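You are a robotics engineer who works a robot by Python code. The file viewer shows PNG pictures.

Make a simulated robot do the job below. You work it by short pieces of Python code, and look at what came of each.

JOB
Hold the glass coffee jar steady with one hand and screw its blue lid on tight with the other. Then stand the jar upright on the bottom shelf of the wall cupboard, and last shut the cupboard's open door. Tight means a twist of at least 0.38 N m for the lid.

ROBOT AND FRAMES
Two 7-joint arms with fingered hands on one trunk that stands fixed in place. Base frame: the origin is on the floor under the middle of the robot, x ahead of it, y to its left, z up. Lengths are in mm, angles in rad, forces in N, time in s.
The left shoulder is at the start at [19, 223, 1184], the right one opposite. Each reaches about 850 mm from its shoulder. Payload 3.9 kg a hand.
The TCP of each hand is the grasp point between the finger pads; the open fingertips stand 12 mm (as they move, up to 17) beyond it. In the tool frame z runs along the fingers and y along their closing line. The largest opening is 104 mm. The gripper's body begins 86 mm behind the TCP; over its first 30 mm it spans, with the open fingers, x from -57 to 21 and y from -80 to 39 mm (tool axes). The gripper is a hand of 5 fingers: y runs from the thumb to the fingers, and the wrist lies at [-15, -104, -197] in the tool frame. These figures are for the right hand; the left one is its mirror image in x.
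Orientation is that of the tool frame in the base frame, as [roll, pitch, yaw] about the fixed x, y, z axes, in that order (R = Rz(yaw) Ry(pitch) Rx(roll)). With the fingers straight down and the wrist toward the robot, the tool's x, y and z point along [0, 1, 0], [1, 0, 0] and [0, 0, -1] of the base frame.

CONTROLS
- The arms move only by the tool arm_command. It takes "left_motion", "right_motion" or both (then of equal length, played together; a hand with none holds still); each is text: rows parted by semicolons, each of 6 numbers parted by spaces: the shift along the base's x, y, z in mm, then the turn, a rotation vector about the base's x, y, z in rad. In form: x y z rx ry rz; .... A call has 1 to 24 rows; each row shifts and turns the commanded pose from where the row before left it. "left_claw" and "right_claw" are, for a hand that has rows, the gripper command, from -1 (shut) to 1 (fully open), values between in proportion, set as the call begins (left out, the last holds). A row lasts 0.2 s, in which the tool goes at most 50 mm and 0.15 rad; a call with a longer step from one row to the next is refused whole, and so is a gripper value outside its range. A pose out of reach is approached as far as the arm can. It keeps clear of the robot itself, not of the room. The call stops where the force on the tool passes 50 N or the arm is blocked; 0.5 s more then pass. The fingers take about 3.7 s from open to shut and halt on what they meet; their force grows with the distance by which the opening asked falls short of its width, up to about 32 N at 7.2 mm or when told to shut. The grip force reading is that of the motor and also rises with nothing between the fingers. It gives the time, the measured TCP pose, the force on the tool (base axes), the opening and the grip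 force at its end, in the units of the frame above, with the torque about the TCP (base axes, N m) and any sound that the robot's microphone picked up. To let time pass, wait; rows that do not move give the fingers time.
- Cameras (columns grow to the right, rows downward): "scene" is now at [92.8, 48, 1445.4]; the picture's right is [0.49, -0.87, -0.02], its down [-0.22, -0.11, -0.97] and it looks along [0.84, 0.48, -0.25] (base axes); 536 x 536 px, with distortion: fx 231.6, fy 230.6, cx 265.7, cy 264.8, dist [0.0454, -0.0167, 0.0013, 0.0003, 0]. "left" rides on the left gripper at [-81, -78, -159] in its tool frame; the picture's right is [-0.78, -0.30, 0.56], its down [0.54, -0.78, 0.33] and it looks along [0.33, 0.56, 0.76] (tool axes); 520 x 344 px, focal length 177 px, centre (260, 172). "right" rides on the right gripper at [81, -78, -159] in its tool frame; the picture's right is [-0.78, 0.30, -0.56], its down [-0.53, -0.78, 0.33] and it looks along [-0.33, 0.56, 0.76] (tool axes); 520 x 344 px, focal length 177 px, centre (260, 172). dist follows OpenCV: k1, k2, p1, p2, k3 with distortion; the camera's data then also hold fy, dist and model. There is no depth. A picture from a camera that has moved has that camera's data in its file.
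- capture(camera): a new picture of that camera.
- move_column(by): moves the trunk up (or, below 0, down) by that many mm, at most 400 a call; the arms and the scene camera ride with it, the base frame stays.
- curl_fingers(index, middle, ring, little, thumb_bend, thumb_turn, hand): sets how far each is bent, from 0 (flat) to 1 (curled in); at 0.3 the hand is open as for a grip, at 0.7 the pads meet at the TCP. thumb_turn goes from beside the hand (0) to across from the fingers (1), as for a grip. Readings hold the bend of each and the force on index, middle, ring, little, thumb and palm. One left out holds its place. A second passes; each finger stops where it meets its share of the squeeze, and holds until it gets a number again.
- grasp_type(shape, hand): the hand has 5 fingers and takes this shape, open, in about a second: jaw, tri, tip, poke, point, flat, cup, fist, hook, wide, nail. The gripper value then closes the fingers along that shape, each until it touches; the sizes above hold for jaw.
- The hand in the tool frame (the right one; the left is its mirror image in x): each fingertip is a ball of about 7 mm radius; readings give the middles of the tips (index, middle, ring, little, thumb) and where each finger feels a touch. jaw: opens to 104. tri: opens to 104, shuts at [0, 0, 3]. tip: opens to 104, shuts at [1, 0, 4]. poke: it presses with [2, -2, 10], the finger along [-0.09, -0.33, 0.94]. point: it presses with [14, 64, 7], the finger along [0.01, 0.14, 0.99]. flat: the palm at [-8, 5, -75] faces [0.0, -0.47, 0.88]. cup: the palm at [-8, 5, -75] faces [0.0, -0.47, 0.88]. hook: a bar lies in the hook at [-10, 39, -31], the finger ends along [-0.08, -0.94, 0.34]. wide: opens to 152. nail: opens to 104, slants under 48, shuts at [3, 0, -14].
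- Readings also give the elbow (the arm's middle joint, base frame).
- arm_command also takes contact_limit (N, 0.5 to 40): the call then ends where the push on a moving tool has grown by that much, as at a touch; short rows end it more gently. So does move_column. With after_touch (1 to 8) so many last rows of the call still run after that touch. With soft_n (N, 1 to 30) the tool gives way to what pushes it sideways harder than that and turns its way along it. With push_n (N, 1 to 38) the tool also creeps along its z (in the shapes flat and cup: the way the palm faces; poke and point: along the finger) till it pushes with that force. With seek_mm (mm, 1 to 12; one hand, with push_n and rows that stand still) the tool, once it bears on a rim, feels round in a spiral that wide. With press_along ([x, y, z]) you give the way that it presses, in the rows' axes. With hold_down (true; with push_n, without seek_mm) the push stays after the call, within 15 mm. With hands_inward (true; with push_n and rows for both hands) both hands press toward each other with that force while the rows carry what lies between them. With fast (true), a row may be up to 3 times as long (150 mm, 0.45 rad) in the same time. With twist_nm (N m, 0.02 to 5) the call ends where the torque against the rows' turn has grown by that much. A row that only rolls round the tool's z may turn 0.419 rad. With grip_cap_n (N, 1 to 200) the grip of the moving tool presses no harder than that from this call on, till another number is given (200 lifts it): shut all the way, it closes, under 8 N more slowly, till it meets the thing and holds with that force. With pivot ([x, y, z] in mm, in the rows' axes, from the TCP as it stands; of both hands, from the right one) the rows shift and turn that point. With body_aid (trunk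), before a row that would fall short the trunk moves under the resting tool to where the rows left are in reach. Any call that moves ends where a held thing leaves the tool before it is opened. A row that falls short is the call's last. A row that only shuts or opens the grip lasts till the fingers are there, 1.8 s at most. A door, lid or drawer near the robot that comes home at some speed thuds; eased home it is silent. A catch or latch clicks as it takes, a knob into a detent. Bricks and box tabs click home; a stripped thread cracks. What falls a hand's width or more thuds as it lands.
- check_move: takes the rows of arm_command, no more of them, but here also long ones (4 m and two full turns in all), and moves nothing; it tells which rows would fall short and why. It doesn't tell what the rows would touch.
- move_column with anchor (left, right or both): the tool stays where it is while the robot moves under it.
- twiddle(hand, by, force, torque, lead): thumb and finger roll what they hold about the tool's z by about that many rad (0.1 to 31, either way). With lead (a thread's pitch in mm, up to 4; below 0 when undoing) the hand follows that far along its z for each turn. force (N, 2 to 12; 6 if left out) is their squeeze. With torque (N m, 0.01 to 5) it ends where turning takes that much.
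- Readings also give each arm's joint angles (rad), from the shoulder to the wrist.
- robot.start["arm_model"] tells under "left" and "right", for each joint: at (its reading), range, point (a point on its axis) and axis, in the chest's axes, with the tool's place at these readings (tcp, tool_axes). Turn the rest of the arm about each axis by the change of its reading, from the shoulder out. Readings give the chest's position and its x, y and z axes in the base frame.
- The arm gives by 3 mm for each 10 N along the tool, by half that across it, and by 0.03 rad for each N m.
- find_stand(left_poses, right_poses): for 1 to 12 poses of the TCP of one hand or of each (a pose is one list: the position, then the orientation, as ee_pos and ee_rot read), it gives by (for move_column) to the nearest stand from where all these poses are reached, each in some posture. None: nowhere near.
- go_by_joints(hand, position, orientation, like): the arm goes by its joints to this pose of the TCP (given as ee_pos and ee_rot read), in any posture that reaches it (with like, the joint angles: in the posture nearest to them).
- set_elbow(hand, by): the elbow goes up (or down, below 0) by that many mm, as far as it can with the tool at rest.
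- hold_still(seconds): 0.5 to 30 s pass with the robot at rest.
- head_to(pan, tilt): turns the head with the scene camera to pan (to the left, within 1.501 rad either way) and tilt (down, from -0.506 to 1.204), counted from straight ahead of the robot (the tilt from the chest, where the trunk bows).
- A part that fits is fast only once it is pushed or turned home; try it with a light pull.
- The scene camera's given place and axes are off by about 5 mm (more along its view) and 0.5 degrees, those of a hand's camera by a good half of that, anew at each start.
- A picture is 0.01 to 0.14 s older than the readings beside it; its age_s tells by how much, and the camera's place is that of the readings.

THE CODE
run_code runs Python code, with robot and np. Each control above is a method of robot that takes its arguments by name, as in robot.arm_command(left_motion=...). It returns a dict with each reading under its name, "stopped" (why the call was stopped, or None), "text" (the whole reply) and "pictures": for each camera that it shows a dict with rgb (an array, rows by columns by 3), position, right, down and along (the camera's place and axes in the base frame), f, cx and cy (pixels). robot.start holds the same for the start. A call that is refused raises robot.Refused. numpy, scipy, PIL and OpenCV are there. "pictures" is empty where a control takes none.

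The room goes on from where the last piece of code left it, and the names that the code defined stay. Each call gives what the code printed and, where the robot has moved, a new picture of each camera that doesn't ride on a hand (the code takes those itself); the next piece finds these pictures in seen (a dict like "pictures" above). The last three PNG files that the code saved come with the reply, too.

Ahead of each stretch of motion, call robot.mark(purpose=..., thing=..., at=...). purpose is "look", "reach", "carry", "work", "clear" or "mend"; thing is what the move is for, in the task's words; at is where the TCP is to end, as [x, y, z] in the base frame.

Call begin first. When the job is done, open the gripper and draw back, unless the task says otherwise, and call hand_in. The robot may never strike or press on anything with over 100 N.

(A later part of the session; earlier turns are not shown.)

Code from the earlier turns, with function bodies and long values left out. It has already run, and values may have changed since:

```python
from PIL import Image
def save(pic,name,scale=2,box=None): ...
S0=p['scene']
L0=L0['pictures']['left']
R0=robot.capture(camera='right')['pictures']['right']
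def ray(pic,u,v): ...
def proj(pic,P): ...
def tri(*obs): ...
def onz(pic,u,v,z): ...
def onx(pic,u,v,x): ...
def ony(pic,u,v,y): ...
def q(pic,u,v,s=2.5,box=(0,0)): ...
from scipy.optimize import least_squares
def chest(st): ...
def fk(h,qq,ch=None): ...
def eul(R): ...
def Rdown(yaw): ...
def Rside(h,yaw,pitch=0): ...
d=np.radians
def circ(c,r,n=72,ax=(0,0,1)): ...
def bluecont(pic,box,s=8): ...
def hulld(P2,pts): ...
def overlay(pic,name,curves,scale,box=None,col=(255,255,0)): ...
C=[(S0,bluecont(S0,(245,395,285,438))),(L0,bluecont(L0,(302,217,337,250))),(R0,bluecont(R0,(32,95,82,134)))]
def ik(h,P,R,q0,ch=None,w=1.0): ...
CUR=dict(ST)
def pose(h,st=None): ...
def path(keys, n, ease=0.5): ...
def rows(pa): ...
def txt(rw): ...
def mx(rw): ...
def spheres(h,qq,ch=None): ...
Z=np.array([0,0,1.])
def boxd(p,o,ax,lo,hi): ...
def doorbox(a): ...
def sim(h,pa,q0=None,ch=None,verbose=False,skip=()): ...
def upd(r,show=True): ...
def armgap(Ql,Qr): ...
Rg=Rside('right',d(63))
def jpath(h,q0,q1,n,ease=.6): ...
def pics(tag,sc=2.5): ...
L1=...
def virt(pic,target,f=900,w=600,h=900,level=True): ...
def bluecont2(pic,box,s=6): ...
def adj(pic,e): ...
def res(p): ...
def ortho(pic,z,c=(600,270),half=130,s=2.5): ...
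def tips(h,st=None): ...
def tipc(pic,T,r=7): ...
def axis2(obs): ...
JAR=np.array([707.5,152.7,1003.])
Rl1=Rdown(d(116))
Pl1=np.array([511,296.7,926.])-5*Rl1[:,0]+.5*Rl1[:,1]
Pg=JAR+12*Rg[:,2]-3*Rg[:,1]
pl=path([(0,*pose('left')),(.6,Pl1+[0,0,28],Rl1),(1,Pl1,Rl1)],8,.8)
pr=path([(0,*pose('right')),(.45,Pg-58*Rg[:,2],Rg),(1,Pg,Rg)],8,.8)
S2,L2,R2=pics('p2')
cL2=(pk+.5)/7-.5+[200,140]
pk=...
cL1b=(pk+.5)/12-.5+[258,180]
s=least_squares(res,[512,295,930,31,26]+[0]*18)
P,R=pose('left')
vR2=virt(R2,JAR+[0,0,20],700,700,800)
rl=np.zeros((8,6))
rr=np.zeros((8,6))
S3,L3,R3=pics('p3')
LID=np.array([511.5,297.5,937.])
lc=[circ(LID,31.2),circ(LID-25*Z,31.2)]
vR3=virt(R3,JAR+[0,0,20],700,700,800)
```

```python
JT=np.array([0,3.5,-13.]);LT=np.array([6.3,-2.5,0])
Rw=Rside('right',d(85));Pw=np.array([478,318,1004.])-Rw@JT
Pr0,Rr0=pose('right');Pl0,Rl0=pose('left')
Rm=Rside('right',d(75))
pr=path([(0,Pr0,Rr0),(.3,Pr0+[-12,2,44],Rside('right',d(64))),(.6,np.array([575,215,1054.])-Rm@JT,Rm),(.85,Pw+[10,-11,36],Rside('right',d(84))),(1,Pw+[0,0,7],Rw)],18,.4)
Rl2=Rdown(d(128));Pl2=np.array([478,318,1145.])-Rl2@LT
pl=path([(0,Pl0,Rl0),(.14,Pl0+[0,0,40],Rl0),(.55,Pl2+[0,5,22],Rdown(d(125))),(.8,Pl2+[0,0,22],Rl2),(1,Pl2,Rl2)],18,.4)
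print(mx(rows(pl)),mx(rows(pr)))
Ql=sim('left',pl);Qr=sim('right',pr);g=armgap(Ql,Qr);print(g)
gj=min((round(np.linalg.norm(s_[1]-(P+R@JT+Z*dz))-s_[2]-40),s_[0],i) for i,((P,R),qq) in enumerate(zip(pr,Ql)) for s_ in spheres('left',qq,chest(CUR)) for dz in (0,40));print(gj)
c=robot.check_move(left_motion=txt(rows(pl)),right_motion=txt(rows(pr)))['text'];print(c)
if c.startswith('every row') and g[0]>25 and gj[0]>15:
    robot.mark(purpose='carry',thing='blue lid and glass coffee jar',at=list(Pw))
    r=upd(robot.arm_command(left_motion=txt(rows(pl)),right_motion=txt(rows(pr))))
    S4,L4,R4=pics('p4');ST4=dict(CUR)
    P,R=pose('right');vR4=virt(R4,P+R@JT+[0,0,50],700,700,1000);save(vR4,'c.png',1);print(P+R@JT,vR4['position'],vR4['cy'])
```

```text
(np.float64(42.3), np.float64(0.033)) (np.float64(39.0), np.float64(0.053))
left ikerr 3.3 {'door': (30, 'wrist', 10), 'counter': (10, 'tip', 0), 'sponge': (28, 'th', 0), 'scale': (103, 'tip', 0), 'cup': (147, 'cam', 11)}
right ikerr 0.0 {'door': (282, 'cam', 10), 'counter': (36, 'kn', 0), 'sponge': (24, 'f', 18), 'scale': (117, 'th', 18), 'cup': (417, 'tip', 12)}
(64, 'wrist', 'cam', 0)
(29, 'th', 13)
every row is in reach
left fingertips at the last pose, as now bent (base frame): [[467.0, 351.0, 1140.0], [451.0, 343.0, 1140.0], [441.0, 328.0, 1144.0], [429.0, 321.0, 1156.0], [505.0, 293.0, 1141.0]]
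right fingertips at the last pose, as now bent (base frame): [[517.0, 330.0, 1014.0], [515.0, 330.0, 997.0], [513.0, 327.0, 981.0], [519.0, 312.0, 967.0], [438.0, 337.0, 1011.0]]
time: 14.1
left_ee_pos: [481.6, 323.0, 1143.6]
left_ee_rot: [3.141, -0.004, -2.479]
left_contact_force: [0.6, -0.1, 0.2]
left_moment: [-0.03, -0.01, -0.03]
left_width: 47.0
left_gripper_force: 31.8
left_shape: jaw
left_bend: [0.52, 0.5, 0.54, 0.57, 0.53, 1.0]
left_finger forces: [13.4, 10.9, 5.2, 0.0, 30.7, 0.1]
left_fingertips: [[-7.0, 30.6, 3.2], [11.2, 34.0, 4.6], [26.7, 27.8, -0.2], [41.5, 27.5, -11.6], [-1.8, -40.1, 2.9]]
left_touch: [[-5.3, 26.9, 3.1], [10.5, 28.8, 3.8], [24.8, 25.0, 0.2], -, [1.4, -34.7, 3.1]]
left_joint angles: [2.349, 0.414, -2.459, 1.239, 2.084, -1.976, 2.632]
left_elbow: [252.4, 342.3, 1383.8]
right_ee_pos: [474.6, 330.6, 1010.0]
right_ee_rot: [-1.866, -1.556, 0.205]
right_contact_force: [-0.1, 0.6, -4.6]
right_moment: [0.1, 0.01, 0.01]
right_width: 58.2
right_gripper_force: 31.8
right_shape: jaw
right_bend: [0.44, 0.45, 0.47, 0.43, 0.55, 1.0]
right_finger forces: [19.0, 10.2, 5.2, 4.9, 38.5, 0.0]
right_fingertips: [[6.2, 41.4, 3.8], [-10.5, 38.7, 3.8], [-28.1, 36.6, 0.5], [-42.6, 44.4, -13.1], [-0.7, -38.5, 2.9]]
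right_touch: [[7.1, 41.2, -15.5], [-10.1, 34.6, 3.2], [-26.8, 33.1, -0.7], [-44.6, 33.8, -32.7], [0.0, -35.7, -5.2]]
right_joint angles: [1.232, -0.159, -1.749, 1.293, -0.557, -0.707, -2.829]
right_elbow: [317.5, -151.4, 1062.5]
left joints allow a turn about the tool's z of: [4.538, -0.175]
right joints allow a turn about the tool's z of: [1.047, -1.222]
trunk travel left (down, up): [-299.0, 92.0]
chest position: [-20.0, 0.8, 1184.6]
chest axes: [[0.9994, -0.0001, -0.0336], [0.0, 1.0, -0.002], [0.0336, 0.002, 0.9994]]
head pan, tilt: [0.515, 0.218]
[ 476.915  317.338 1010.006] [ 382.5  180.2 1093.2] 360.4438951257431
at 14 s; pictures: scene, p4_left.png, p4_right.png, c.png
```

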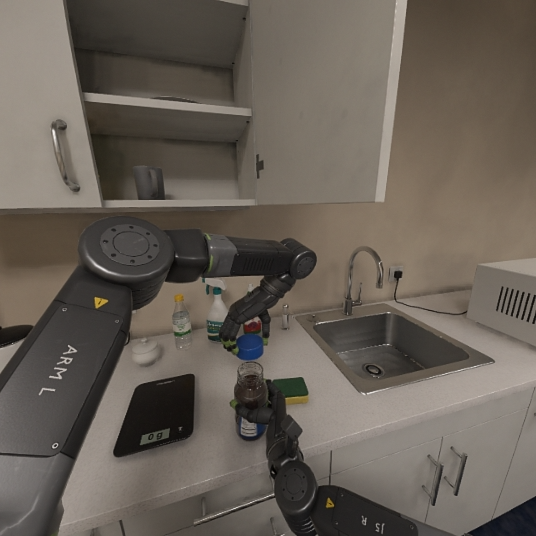

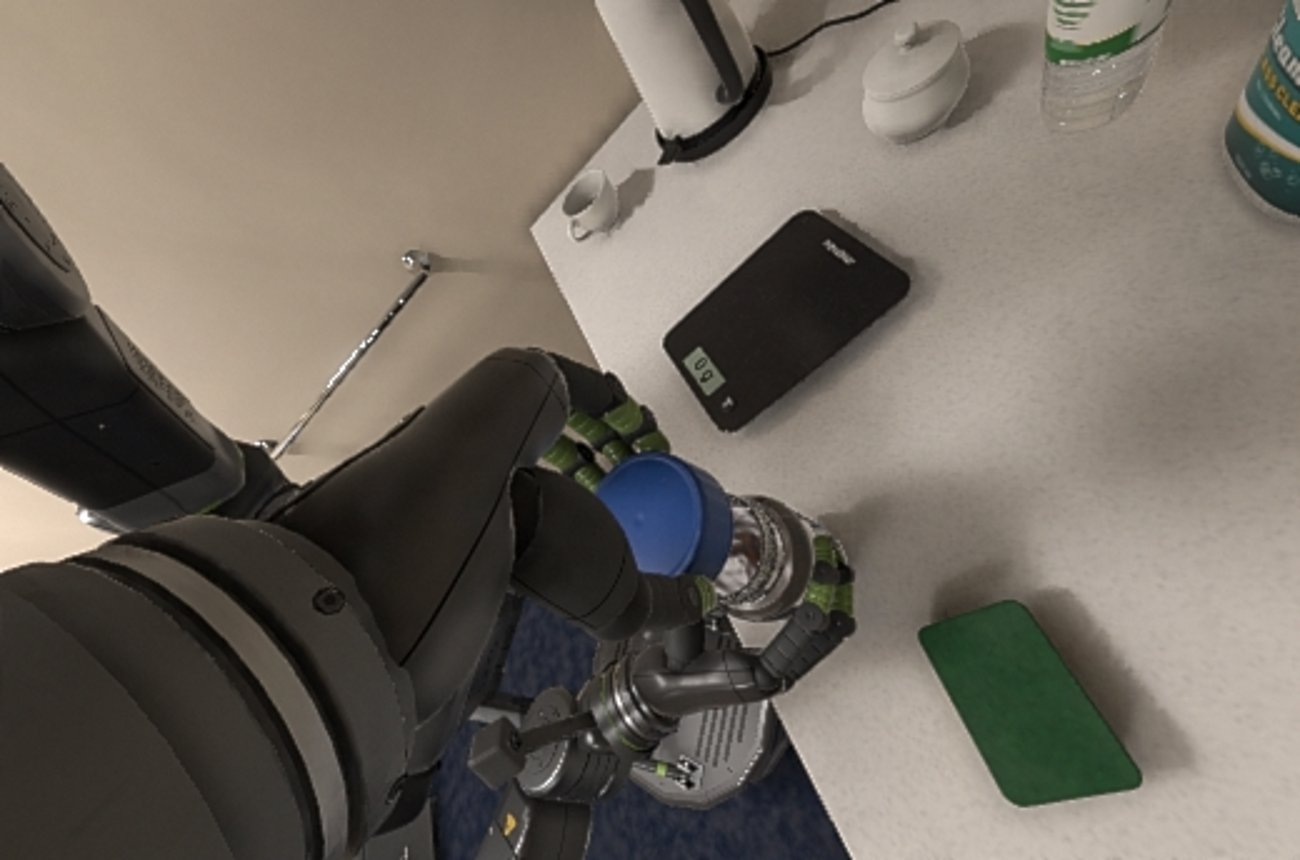

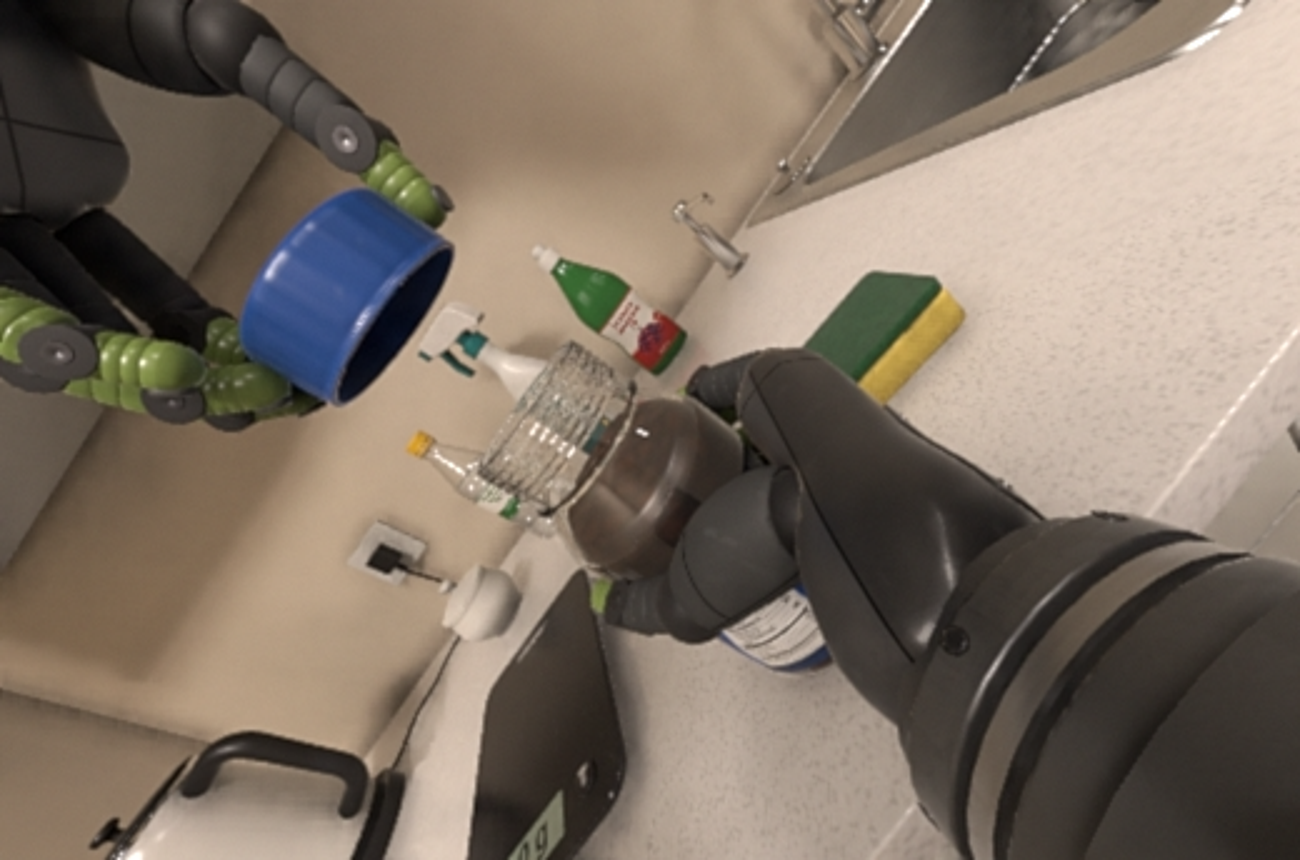

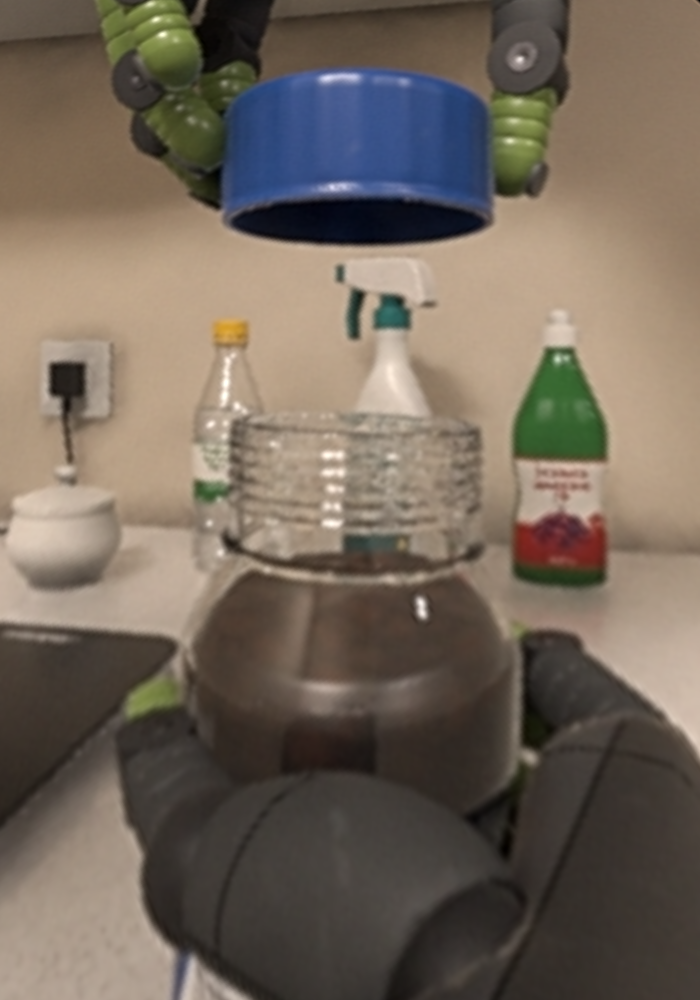

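```python
print(pose('right')[1][:,0])
rr=np.zeros((9,6));rr[:,2]=[-1.5,-2,-1.5,-.8,-.8,-.8,-.8,-.8,-.8];rr[:2,3:]=np.array([-.022,-.019,0])/2
rl=np.zeros((9,6));rl[:,2]=[-5]*8+[-3]
robot.mark(purpose='carry',thing='glass coffee jar',at=list(Pw))
r=upd(robot.arm_command(left_motion=txt(rl),right_motion=txt(rr),contact_limit=6))
S5,L5,R5=pics('p5');ST5=dict(CUR)
P,R=pose('right');JC=P+R@JT;print(JC)
vR5=virt(R5,[JC[0],JC[1],1070],1200,800,1000);save(vR5,'c.png',1);print(vR5['position'],vR5['cy'],np.linalg.norm((JC-vR5['position'])[:2]))
vL5=virt(L5,[JC[0],JC[1],1075],1400,800,900,False);save(vL5,'b.png',1)
vS5=virt(S5,[JC[0],JC[1],1020],2000,600,1200);save(vS5,'a.png',1)
```

```text
[0.014 0.003 1.   ]
time: 16.4
left_ee_pos: [479.7, 322.1, 1108.7]
left_ee_rot: [3.141, -0.004, -2.479]
left_contact_force: [0.2, 0.7, 0.0]
left_moment: [-0.04, -0.01, 0.02]
left_width: 47.0
left_gripper_force: 31.9
left_shape: jaw
left_bend: [0.52, 0.5, 0.54, 0.57, 0.53, 1.0]
left_finger forces: [13.3, 10.9, 5.3, 0.0, 30.6, 0.1]
left_fingertips: [[-7.0, 30.6, 3.2], [11.2, 34.0, 4.6], [26.7, 27.8, -0.2], [41.5, 27.5, -11.6], [-1.8, -40.1, 2.9]]
left_touch: [[-5.2, 27.3, 4.3], [11.3, 29.3, 4.1], [24.2, 25.0, 0.6], -, [0.3, -34.5, 3.3]]
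left_joint angles: [2.306, 0.436, -2.456, 1.29, 2.068, -1.918, 2.683]
left_elbow: [258.8, 351.1, 1369.3]
right_ee_pos: [475.8, 330.0, 1003.8]
right_ee_rot: [2.676, -1.547, 1.945]
right_contact_force: [0.7, -0.8, -2.4]
right_moment: [0.06, -0.14, -0.04]
right_width: 58.2
right_gripper_force: 32.3
right_shape: jaw
right_bend: [0.44, 0.45, 0.47, 0.39, 0.54, 0.99]
right_finger forces: [19.2, 9.2, 5.0, 6.2, 38.2, 0.0]
right_fingertips: [[6.2, 41.4, 3.8], [-11.4, 38.9, 3.9], [-28.1, 36.6, 0.5], [-42.9, 48.1, -15.1], [-0.7, -38.5, 2.9]]
right_touch: [[7.1, 41.1, -15.2], [-10.8, 34.7, 2.4], [-27.2, 33.3, -0.8], [-45.0, 33.3, -33.0], [0.4, -36.3, -6.1]]
right_joint angles: [1.19, -0.155, -1.707, 1.283, -0.579, -0.681, -2.899]
right_elbow: [311.1, -153.3, 1051.5]
left joints allow a turn about the tool's z of: [4.887, -0.524]
right joints allow a turn about the tool's z of: [1.047, -1.222]
trunk travel left (down, up): [-299.0, 93.0]
chest position: [-17.7, 1.7, 1184.9]
chest axes: [[0.9994, -0.0001, -0.0345], [0.0, 1.0, -0.0018], [0.0345, 0.0018, 0.9994]]
head pan, tilt: [0.515, 0.218]
stopped in row 9 (right hand): the force on the tool changed by as much as was asked; the commanded pose now lies on the row's line, as far along as the tool got
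[ 478.098  316.738 1004.114]
[ 382.6  180.7 1087.6] 372.9328770815791 166.21136541793945
at 16 s; pictures: scene, c.png, b.png, a.png
```

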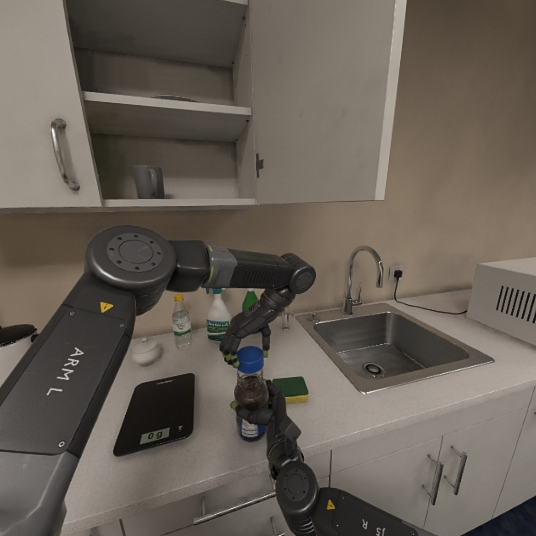

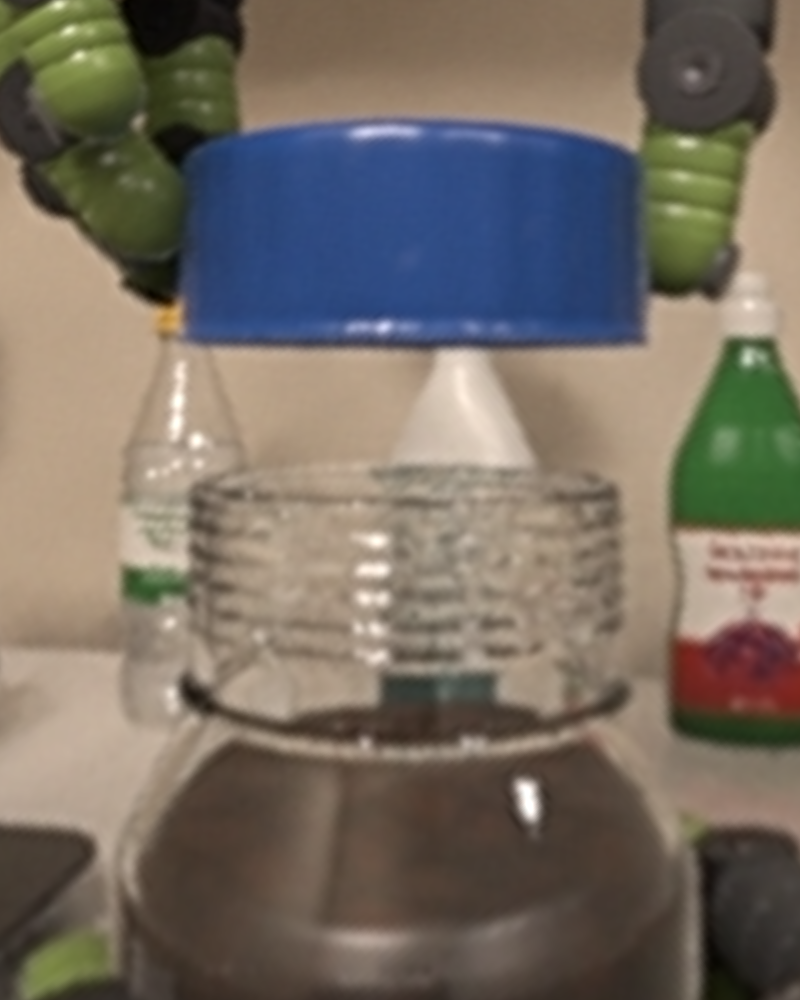

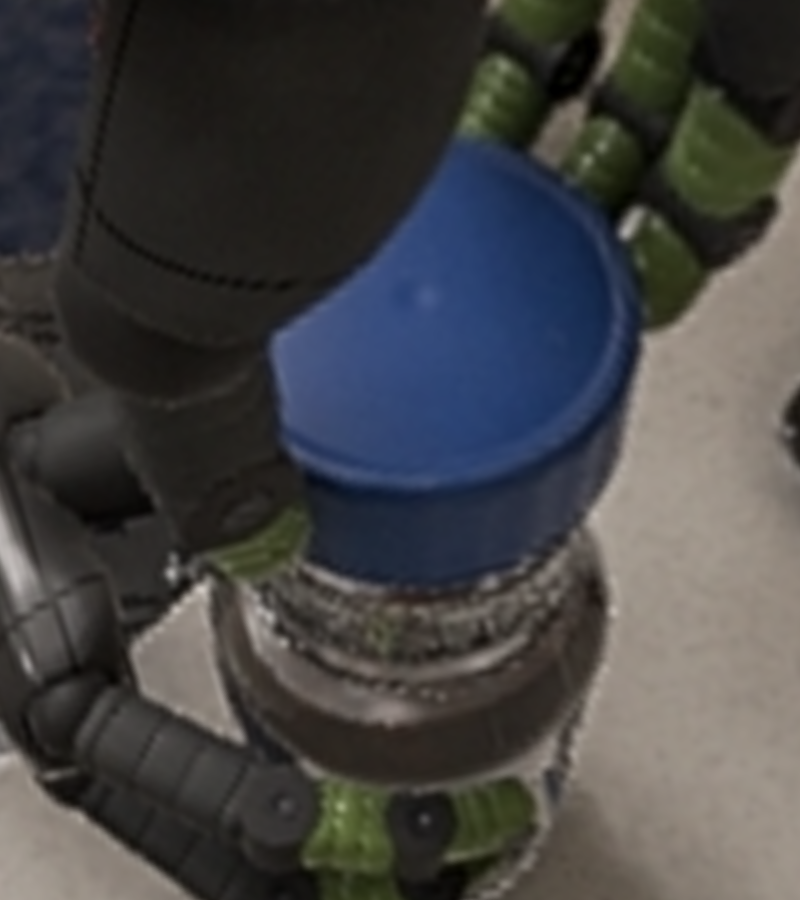

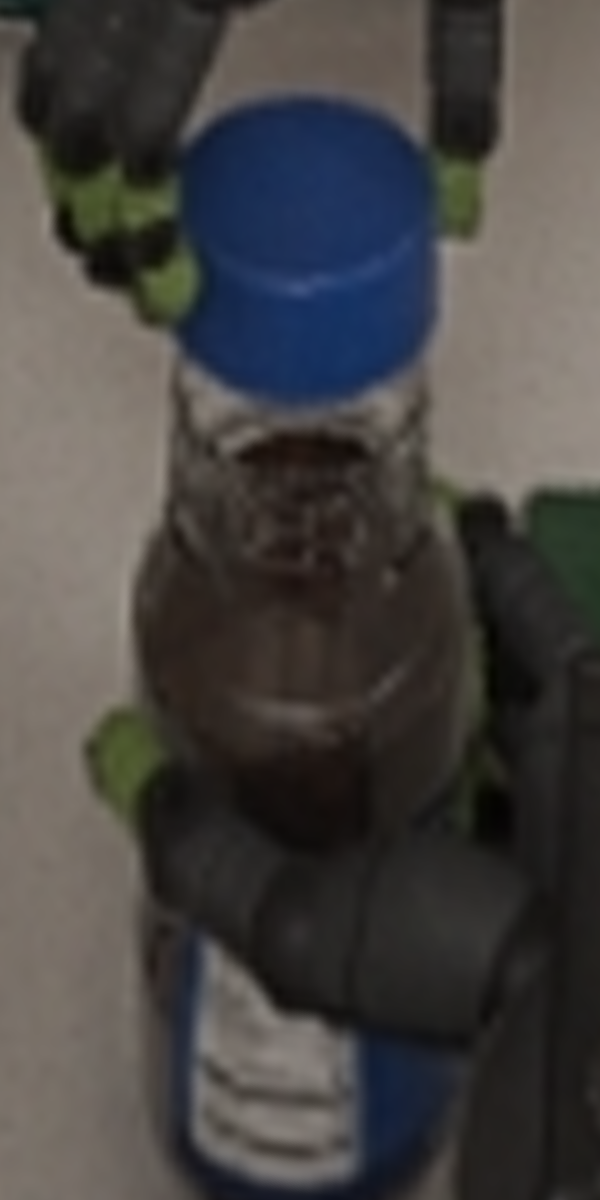

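```python
a,e1=axis2([(vR5,414.5,300,1),(vL5,426,297,1),(vS5,307,250,.3)]);b,e2=axis2([(vR5,407,550,1),(vL5,411,605,1),(vS5,300,500,.3)])
print('lid',a,e1,'jar',b,e2,a-b)
P,R=pose('left');print(R.T@(np.r_[a,P[2]]-P))
cs=[circ([*a,1117.5],31.2),circ([*a,1092],31.6),circ([*b,1072],29.3),circ([*b,1043.5],30.5),circ([*b,1018],39.4)]
overlay(vR5,'a.png',cs,1);overlay(vL5,'b.png',cs,1);overlay(vS5,'c.png',cs,1)
```

```text
lid [482.983 319.919] [-0.097  0.052  1.475] jar [480.737 318.761] [-0.01   0.006  0.154] [2.246 1.158]
[-1.247 -3.739 -0.007]
at 16 s; pictures: a.png, b.png, c.png
```

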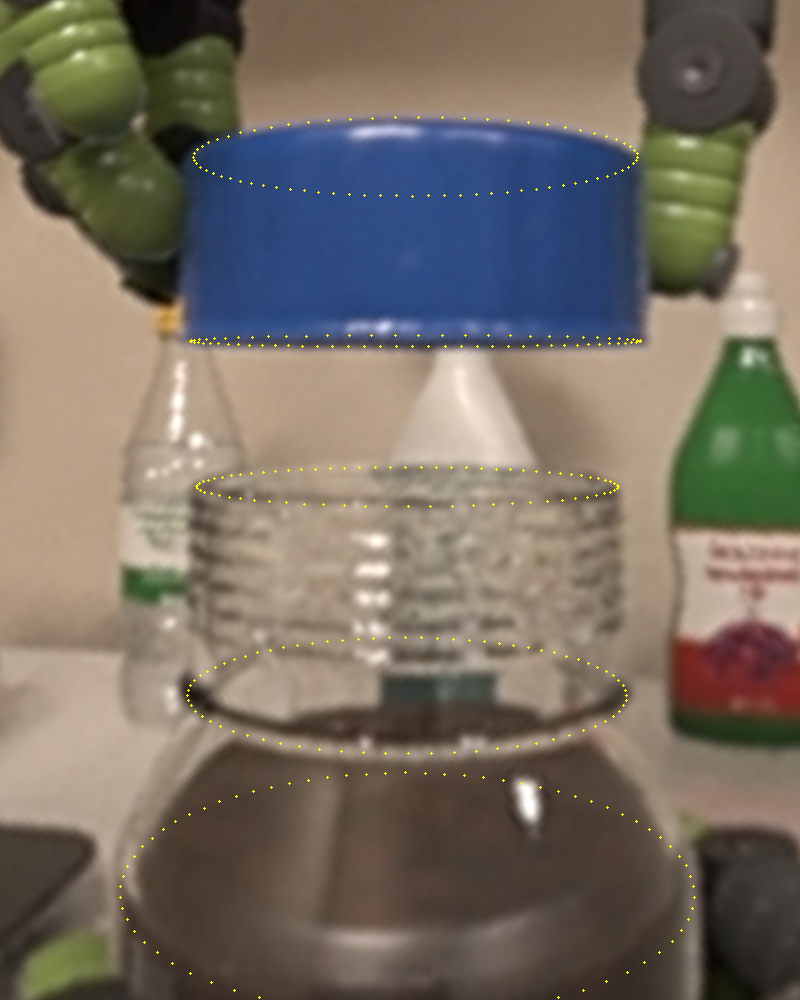

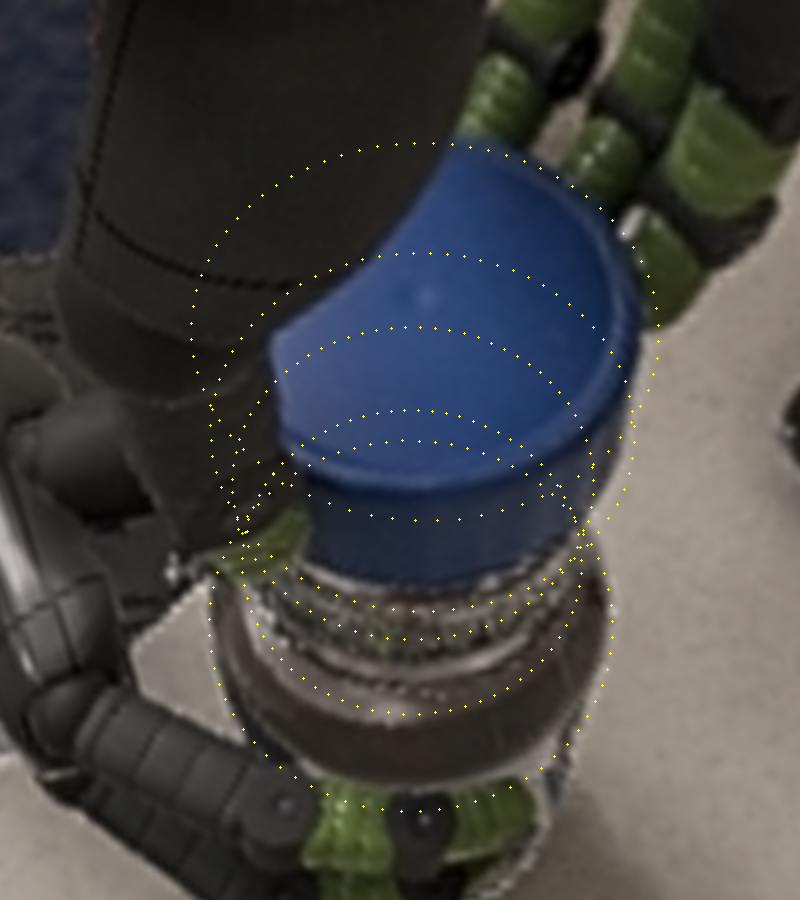

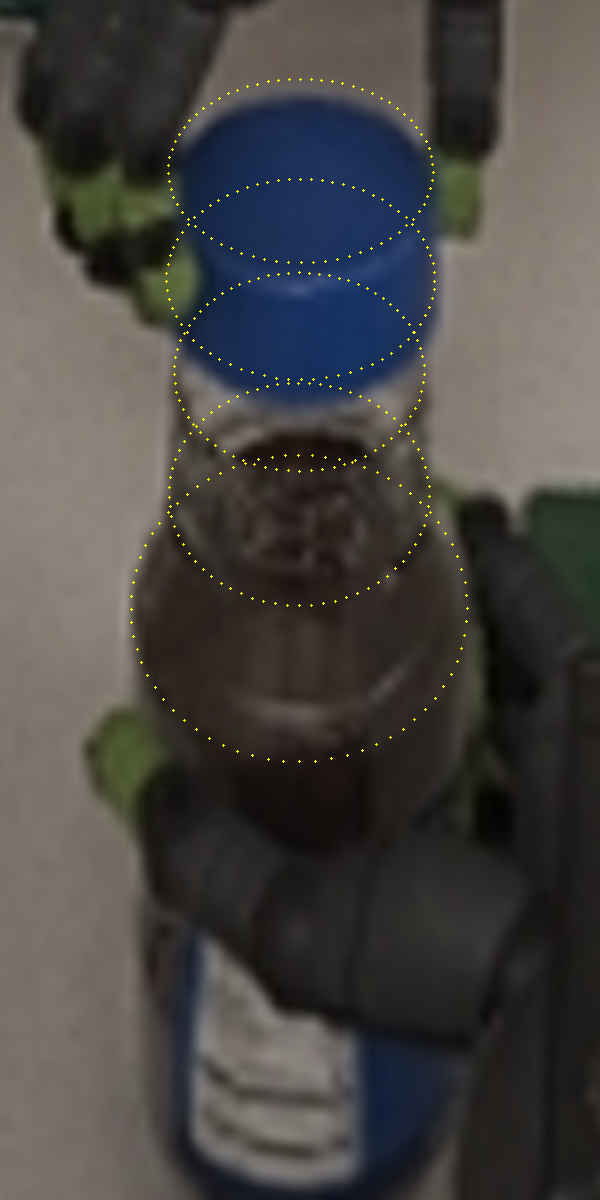

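```python
rl=np.zeros((15,6));rl[:,2]=[-5,-5,-5,-3]+[-2.5]*11;rl[:2,0]=-.6
robot.mark(purpose='carry',thing='blue lid',at=[479,322,1068])
r=upd(robot.arm_command(left_motion=txt(rl),contact_limit=4))
def look3():
    S,L,Rr=pics('p')
    v1=virt(Rr,[JC[0],JC[1],1070],1200,800,800);v2=virt(L,[JC[0],JC[1],1065],1200,700,800,False);v3=virt(S,[JC[0],JC[1],1010],1400,500,800)
    Image.fromarray(np.hstack([v1['rgb'],v2['rgb'],v3['rgb']])).save('c.png')
    import os
    for k in('scene','left','right'):os.remove(f'p_{k}.png')
    return v1,v2,v3
v=look3()
```

```text
time: 19.8
left_ee_pos: [479.7, 322.5, 1071.5]
left_ee_rot: [3.139, -0.004, -2.481]
left_contact_force: [-0.3, 2.9, 0.5]
left_moment: [0.07, 0.02, -0.07]
left_width: 45.7
left_gripper_force: 31.9
left_shape: jaw
left_bend: [0.52, 0.5, 0.54, 0.57, 0.53, 1.0]
left_finger forces: [16.8, 10.5, 6.1, 0.1, 30.2, 0.0]
left_fingertips: [[-6.9, 28.9, 4.6], [10.0, 33.3, 3.7], [27.1, 29.1, 0.9], [41.5, 27.5, -11.6], [0.9, -39.4, 3.2]]
left_touch: [[-4.1, 25.7, 4.2], [11.6, 28.7, 4.2], [26.2, 24.7, 0.0], -, [2.4, -35.0, 2.6]]
left_joint angles: [2.251, 0.454, -2.454, 1.34, 2.044, -1.854, 2.737]
left_elbow: [268.2, 359.2, 1355.0]
right_ee_pos: [475.0, 330.7, 1002.8]
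right_ee_rot: [2.657, -1.547, 1.965]
right_contact_force: [-0.5, -1.0, -3.0]
right_moment: [0.15, -0.13, 0.03]
right_width: 58.2
right_gripper_force: 31.7
right_shape: jaw
right_bend: [0.44, 0.45, 0.47, 0.39, 0.54, 0.99]
right_finger forces: [19.1, 9.0, 4.8, 5.9, 38.7, 0.1]
right_fingertips: [[6.2, 41.4, 3.8], [-11.4, 38.9, 3.9], [-28.1, 36.6, 0.5], [-42.0, 47.8, -15.3], [-0.7, -38.5, 2.9]]
right_touch: [[7.6, 41.1, -15.3], [-11.8, 35.5, 2.4], [-26.8, 33.6, -1.0], [-45.9, 33.5, -33.6], [0.2, -36.4, -5.2]]
right_joint angles: [1.189, -0.152, -1.705, 1.286, -0.583, -0.681, -2.897]
right_elbow: [310.4, -151.6, 1052.7]
left joints allow a turn about the tool's z of: [5.411, -0.349]
trunk travel left (down, up): [-299.0, 93.0]
chest position: [-17.7, 2.1, 1184.9]
chest axes: [[0.9994, -0.0001, -0.0346], [0.0, 1.0, -0.0021], [0.0346, 0.0021, 0.9994]]
head pan, tilt: [0.515, 0.218]
stopped in row 14 (left hand): the force on the tool changed by as much as was asked; the commanded pose now lies on the row's line, as far along as the tool got
at 20 s; pictures: scene, c.png
```

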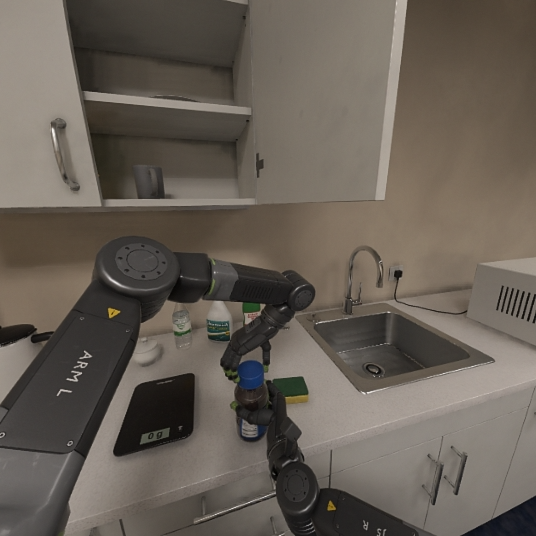

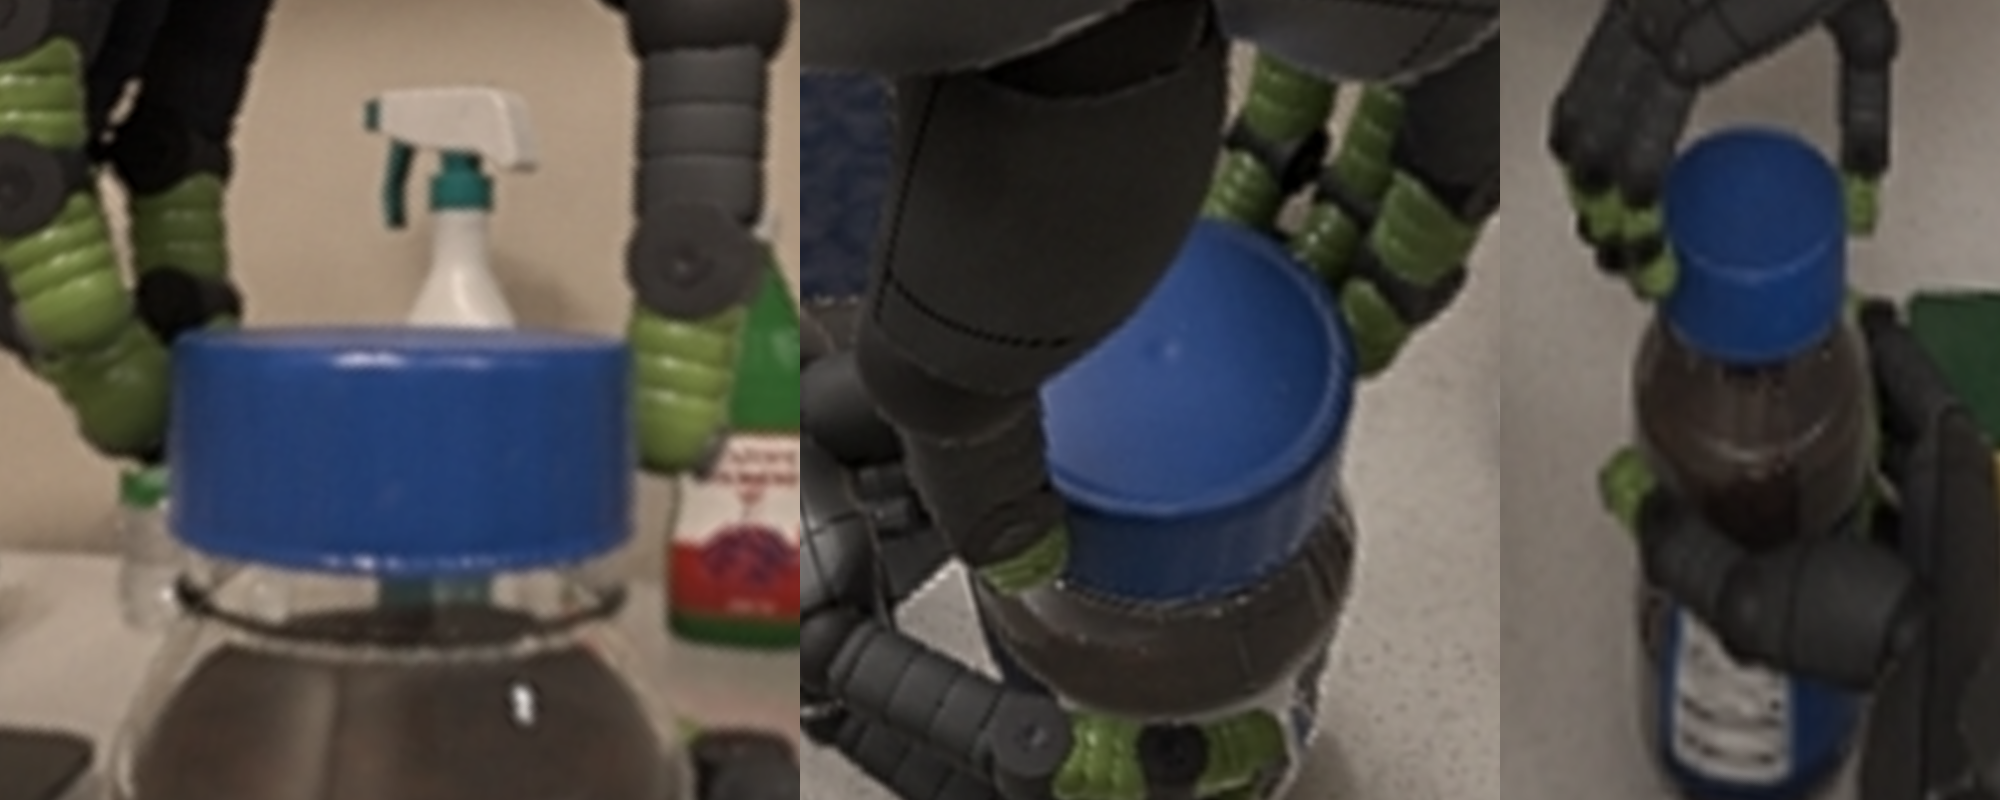

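```python
LT=np.array([6.5,-3.6,0])
def brief(r):
    for h in('left','right'):
        P,R=pose(h);print(h,P,'yaw',round(np.degrees(np.arctan2(R[1,1],R[0,1])),1),'F',r[h+'_contact_force'],r.get(h+'_mean force'),'M',r[h+'_moment'],'ff',r[h+'_finger forces'],'w',r[h+'_width'])
    print(r['time'],'stopped:',r['stopped'],[l for l in r['text'].split('\n') if not l.startswith(('left_','right_','chest','head','time','trunk travel'))])
def turn(steps,twist=.55,push=4):
    P,R=pose('left');rl=np.zeros((len(steps),6));rl[:,5]=-np.array(steps)
    r=upd(robot.arm_command(left_motion=txt(rl),pivot=[float(x) for x in R@LT],push_n=push,twist_nm=twist),False);brief(r);return r
robot.mark(purpose='work',thing='blue lid',at=[479,322,1068])
r=turn([.08]+[.14]*12)
print(r['left_fingertips'],r['left_joint angles'])
v=look3()
```

```text
left [ 482.   311.  1069.9] yaw 27.3 F [-2.3, -2.1, 3.1] None M [-0.07, 0.05, 0.11] ff [15.6, 9.0, 5.9, 0.0, 32.9, 0.1] w 46.2
right [ 475.1  332.  1004.6] yaw -5.3 F [1.7, 2.7, -4.1] None M [0.1, 0.04, -0.02] ff [20.0, 10.5, 5.4, 4.4, 37.9, 0.0] w 58.3
22.8 stopped: None ["left joints allow a turn about the tool's z of: [3.665, -2.094]"]
[[-5.0, 29.2, 4.8], [10.0, 33.3, 3.7], [27.3, 27.7, 0.0], [41.5, 27.5, -11.6], [0.6, -40.1, 2.7]] [2.449, 0.935, -2.354, 1.997, 1.314, -1.23, 1.492]
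at 23 s; pictures: scene, c.png
```

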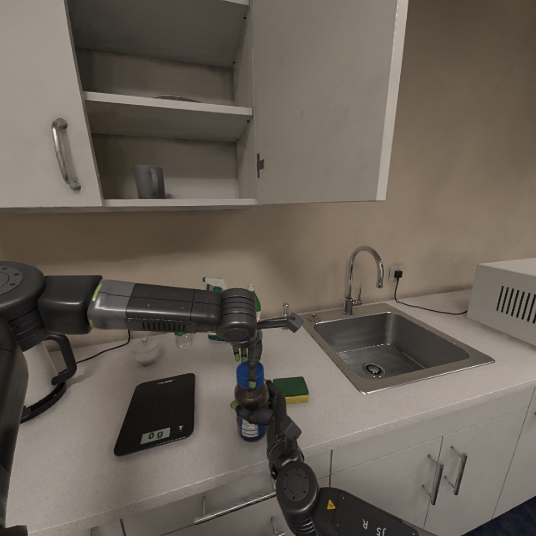

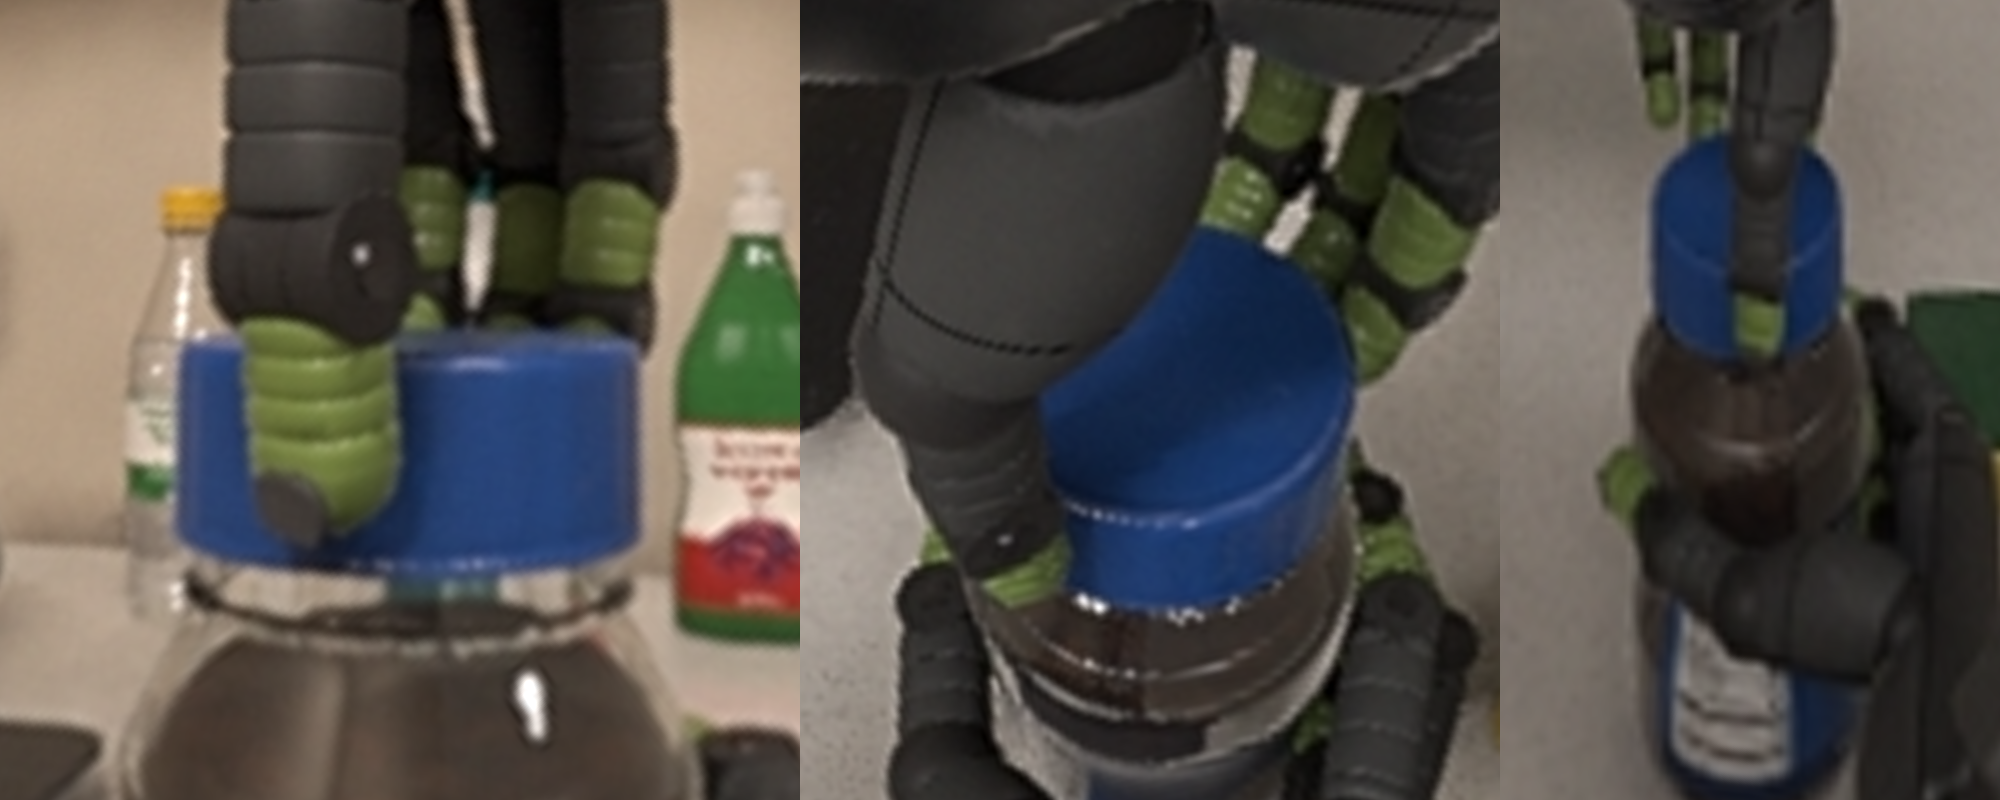

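```python
r=turn([.08]+[.12]*12+[.1]*6+[.08]*5,twist=.25)
print(r['left_fingertips'],r['left_joint angles'])
v=look3()
```

```text
left [ 468.2  316.2 1068.6] yaw -117.3 F [-5.8, -0.8, 4.6] None M [-0.17, 0.08, 0.08] ff [17.6, 10.2, 6.8, 0.0, 31.4, 0.1] w 45.8
right [ 476.4  328.9 1003.9] yaw -5.5 F [4.9, 1.1, -3.5] None M [0.16, 0.31, -0.06] ff [20.9, 11.5, 6.1, 0.0, 34.3, 0.0] w 58.4
28.1 stopped: None ["left joints allow a turn about the tool's z of: [1.222, -4.538]"]
[[-6.2, 30.6, 3.9], [10.0, 33.3, 3.7], [27.6, 27.6, 0.3], [41.5, 27.5, -11.6], [0.1, -38.6, 2.7]] [1.909, 0.885, -1.822, 1.187, 2.396, -1.735, -1.689]
at 28 s; pictures: scene, c.png
```

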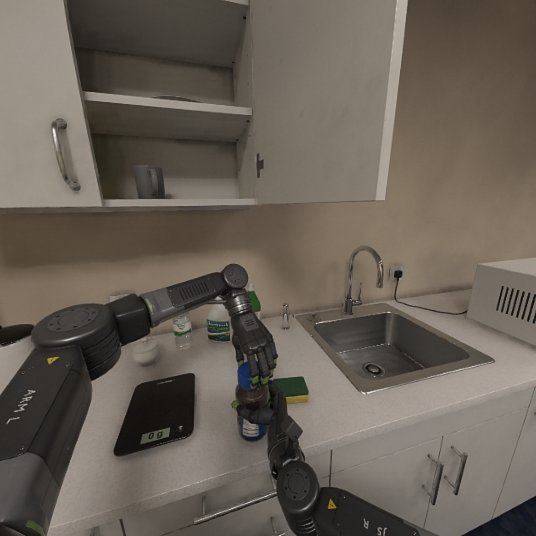

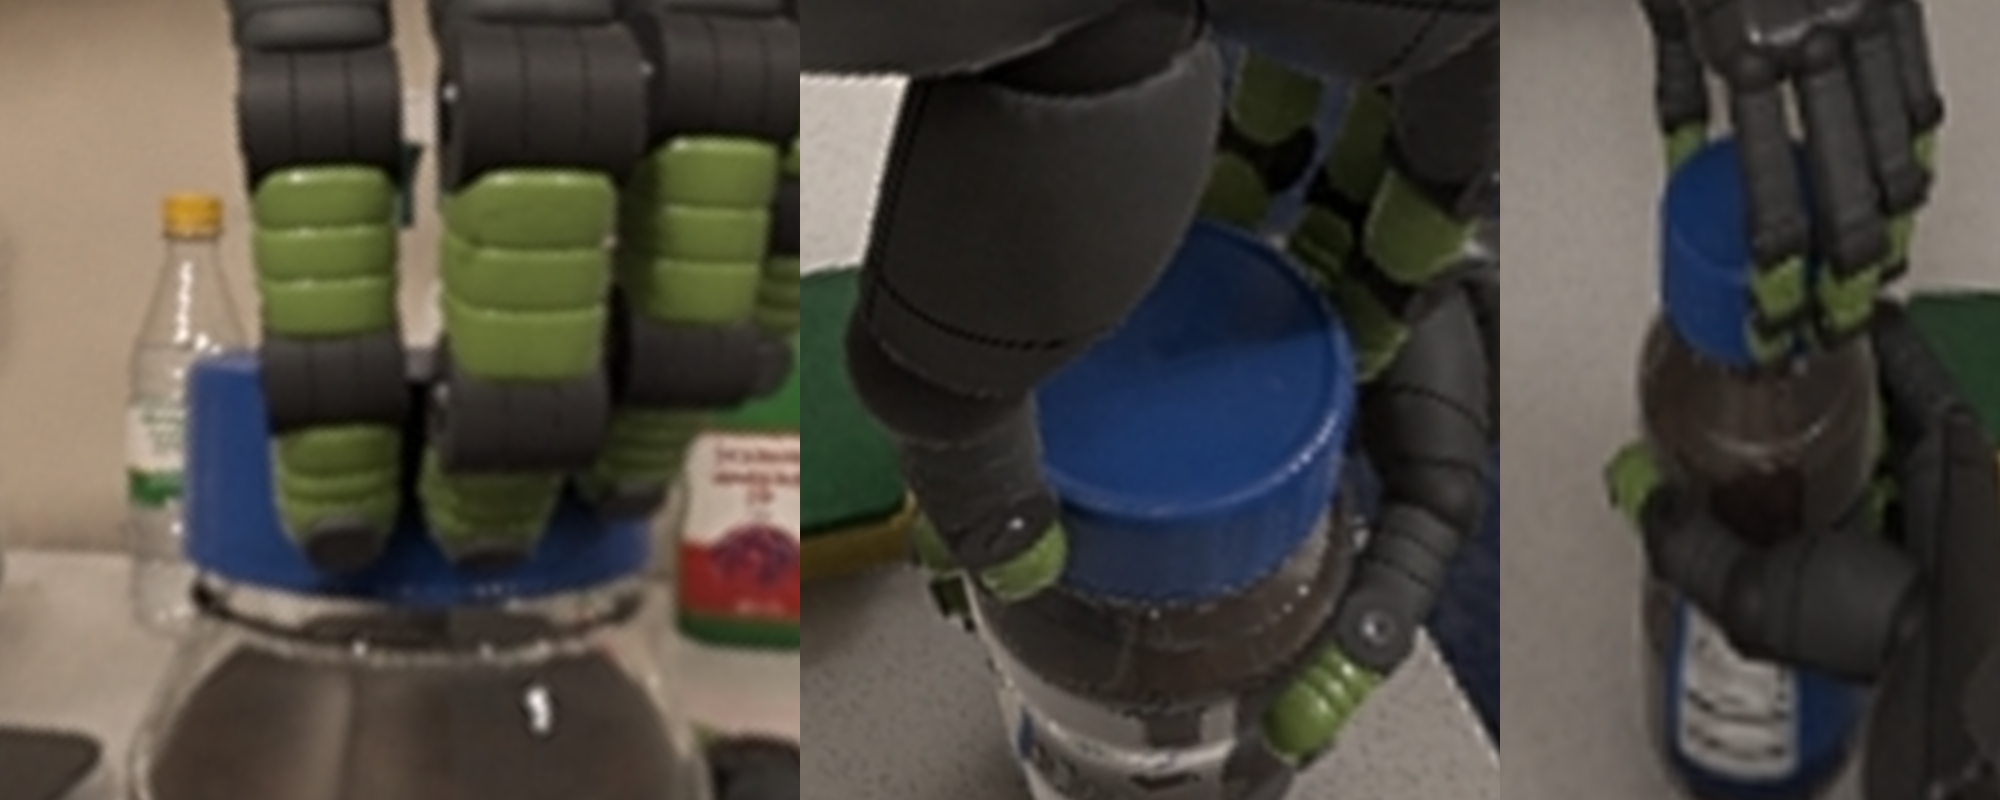

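```python
def turn(steps,twist=.55,push=4,shift=(0,0)):
    P,R=pose('left');rl=np.zeros((len(steps),6));rl[:,5]=-np.array(steps);k=min(3,len(steps));rl[:k,:2]=np.array(shift)/k
    r=upd(robot.arm_command(left_motion=txt(rl),pivot=[float(x) for x in R@LT],push_n=push,twist_nm=twist),False);brief(r);return r
r=turn([.08]*11,twist=.25,shift=(-1.8,0))
print(r['left_fingertips'],r['left_joint angles'])
v=look3()
```

```text
left [ 466.3  316.9 1067.4] yaw -131.9 F [-1.5, -0.7, -0.4] None M [-0.04, 0.05, 0.21] ff [16.3, 10.4, 6.8, 0.0, 33.1, 0.0] w 45.2
right [ 476.5  331.5 1002.6] yaw -6.2 F [1.2, 0.7, -3.0] None M [0.08, 0.01, -0.21] ff [21.1, 10.2, 5.2, 4.6, 39.1, 0.0] w 58.1
29.6 stopped: stopped in row 5 (left hand): the torque grew by the amount asked; the commanded pose is now the measured one ["left joints allow a turn about the tool's z of: [1.047, -4.887]", 'stopped in row 5 (left hand): the torque grew by the amount asked; the commanded pose is now the measured one']
[[-6.2, 30.6, 3.9], [10.0, 33.3, 3.7], [27.0, 28.1, 0.3], [41.5, 27.5, -11.6], [-1.1, -39.6, 3.1]] [1.871, 0.815, -1.78, 1.107, 2.353, -1.894, -1.899]
at 30 s; pictures: scene, c.png
```

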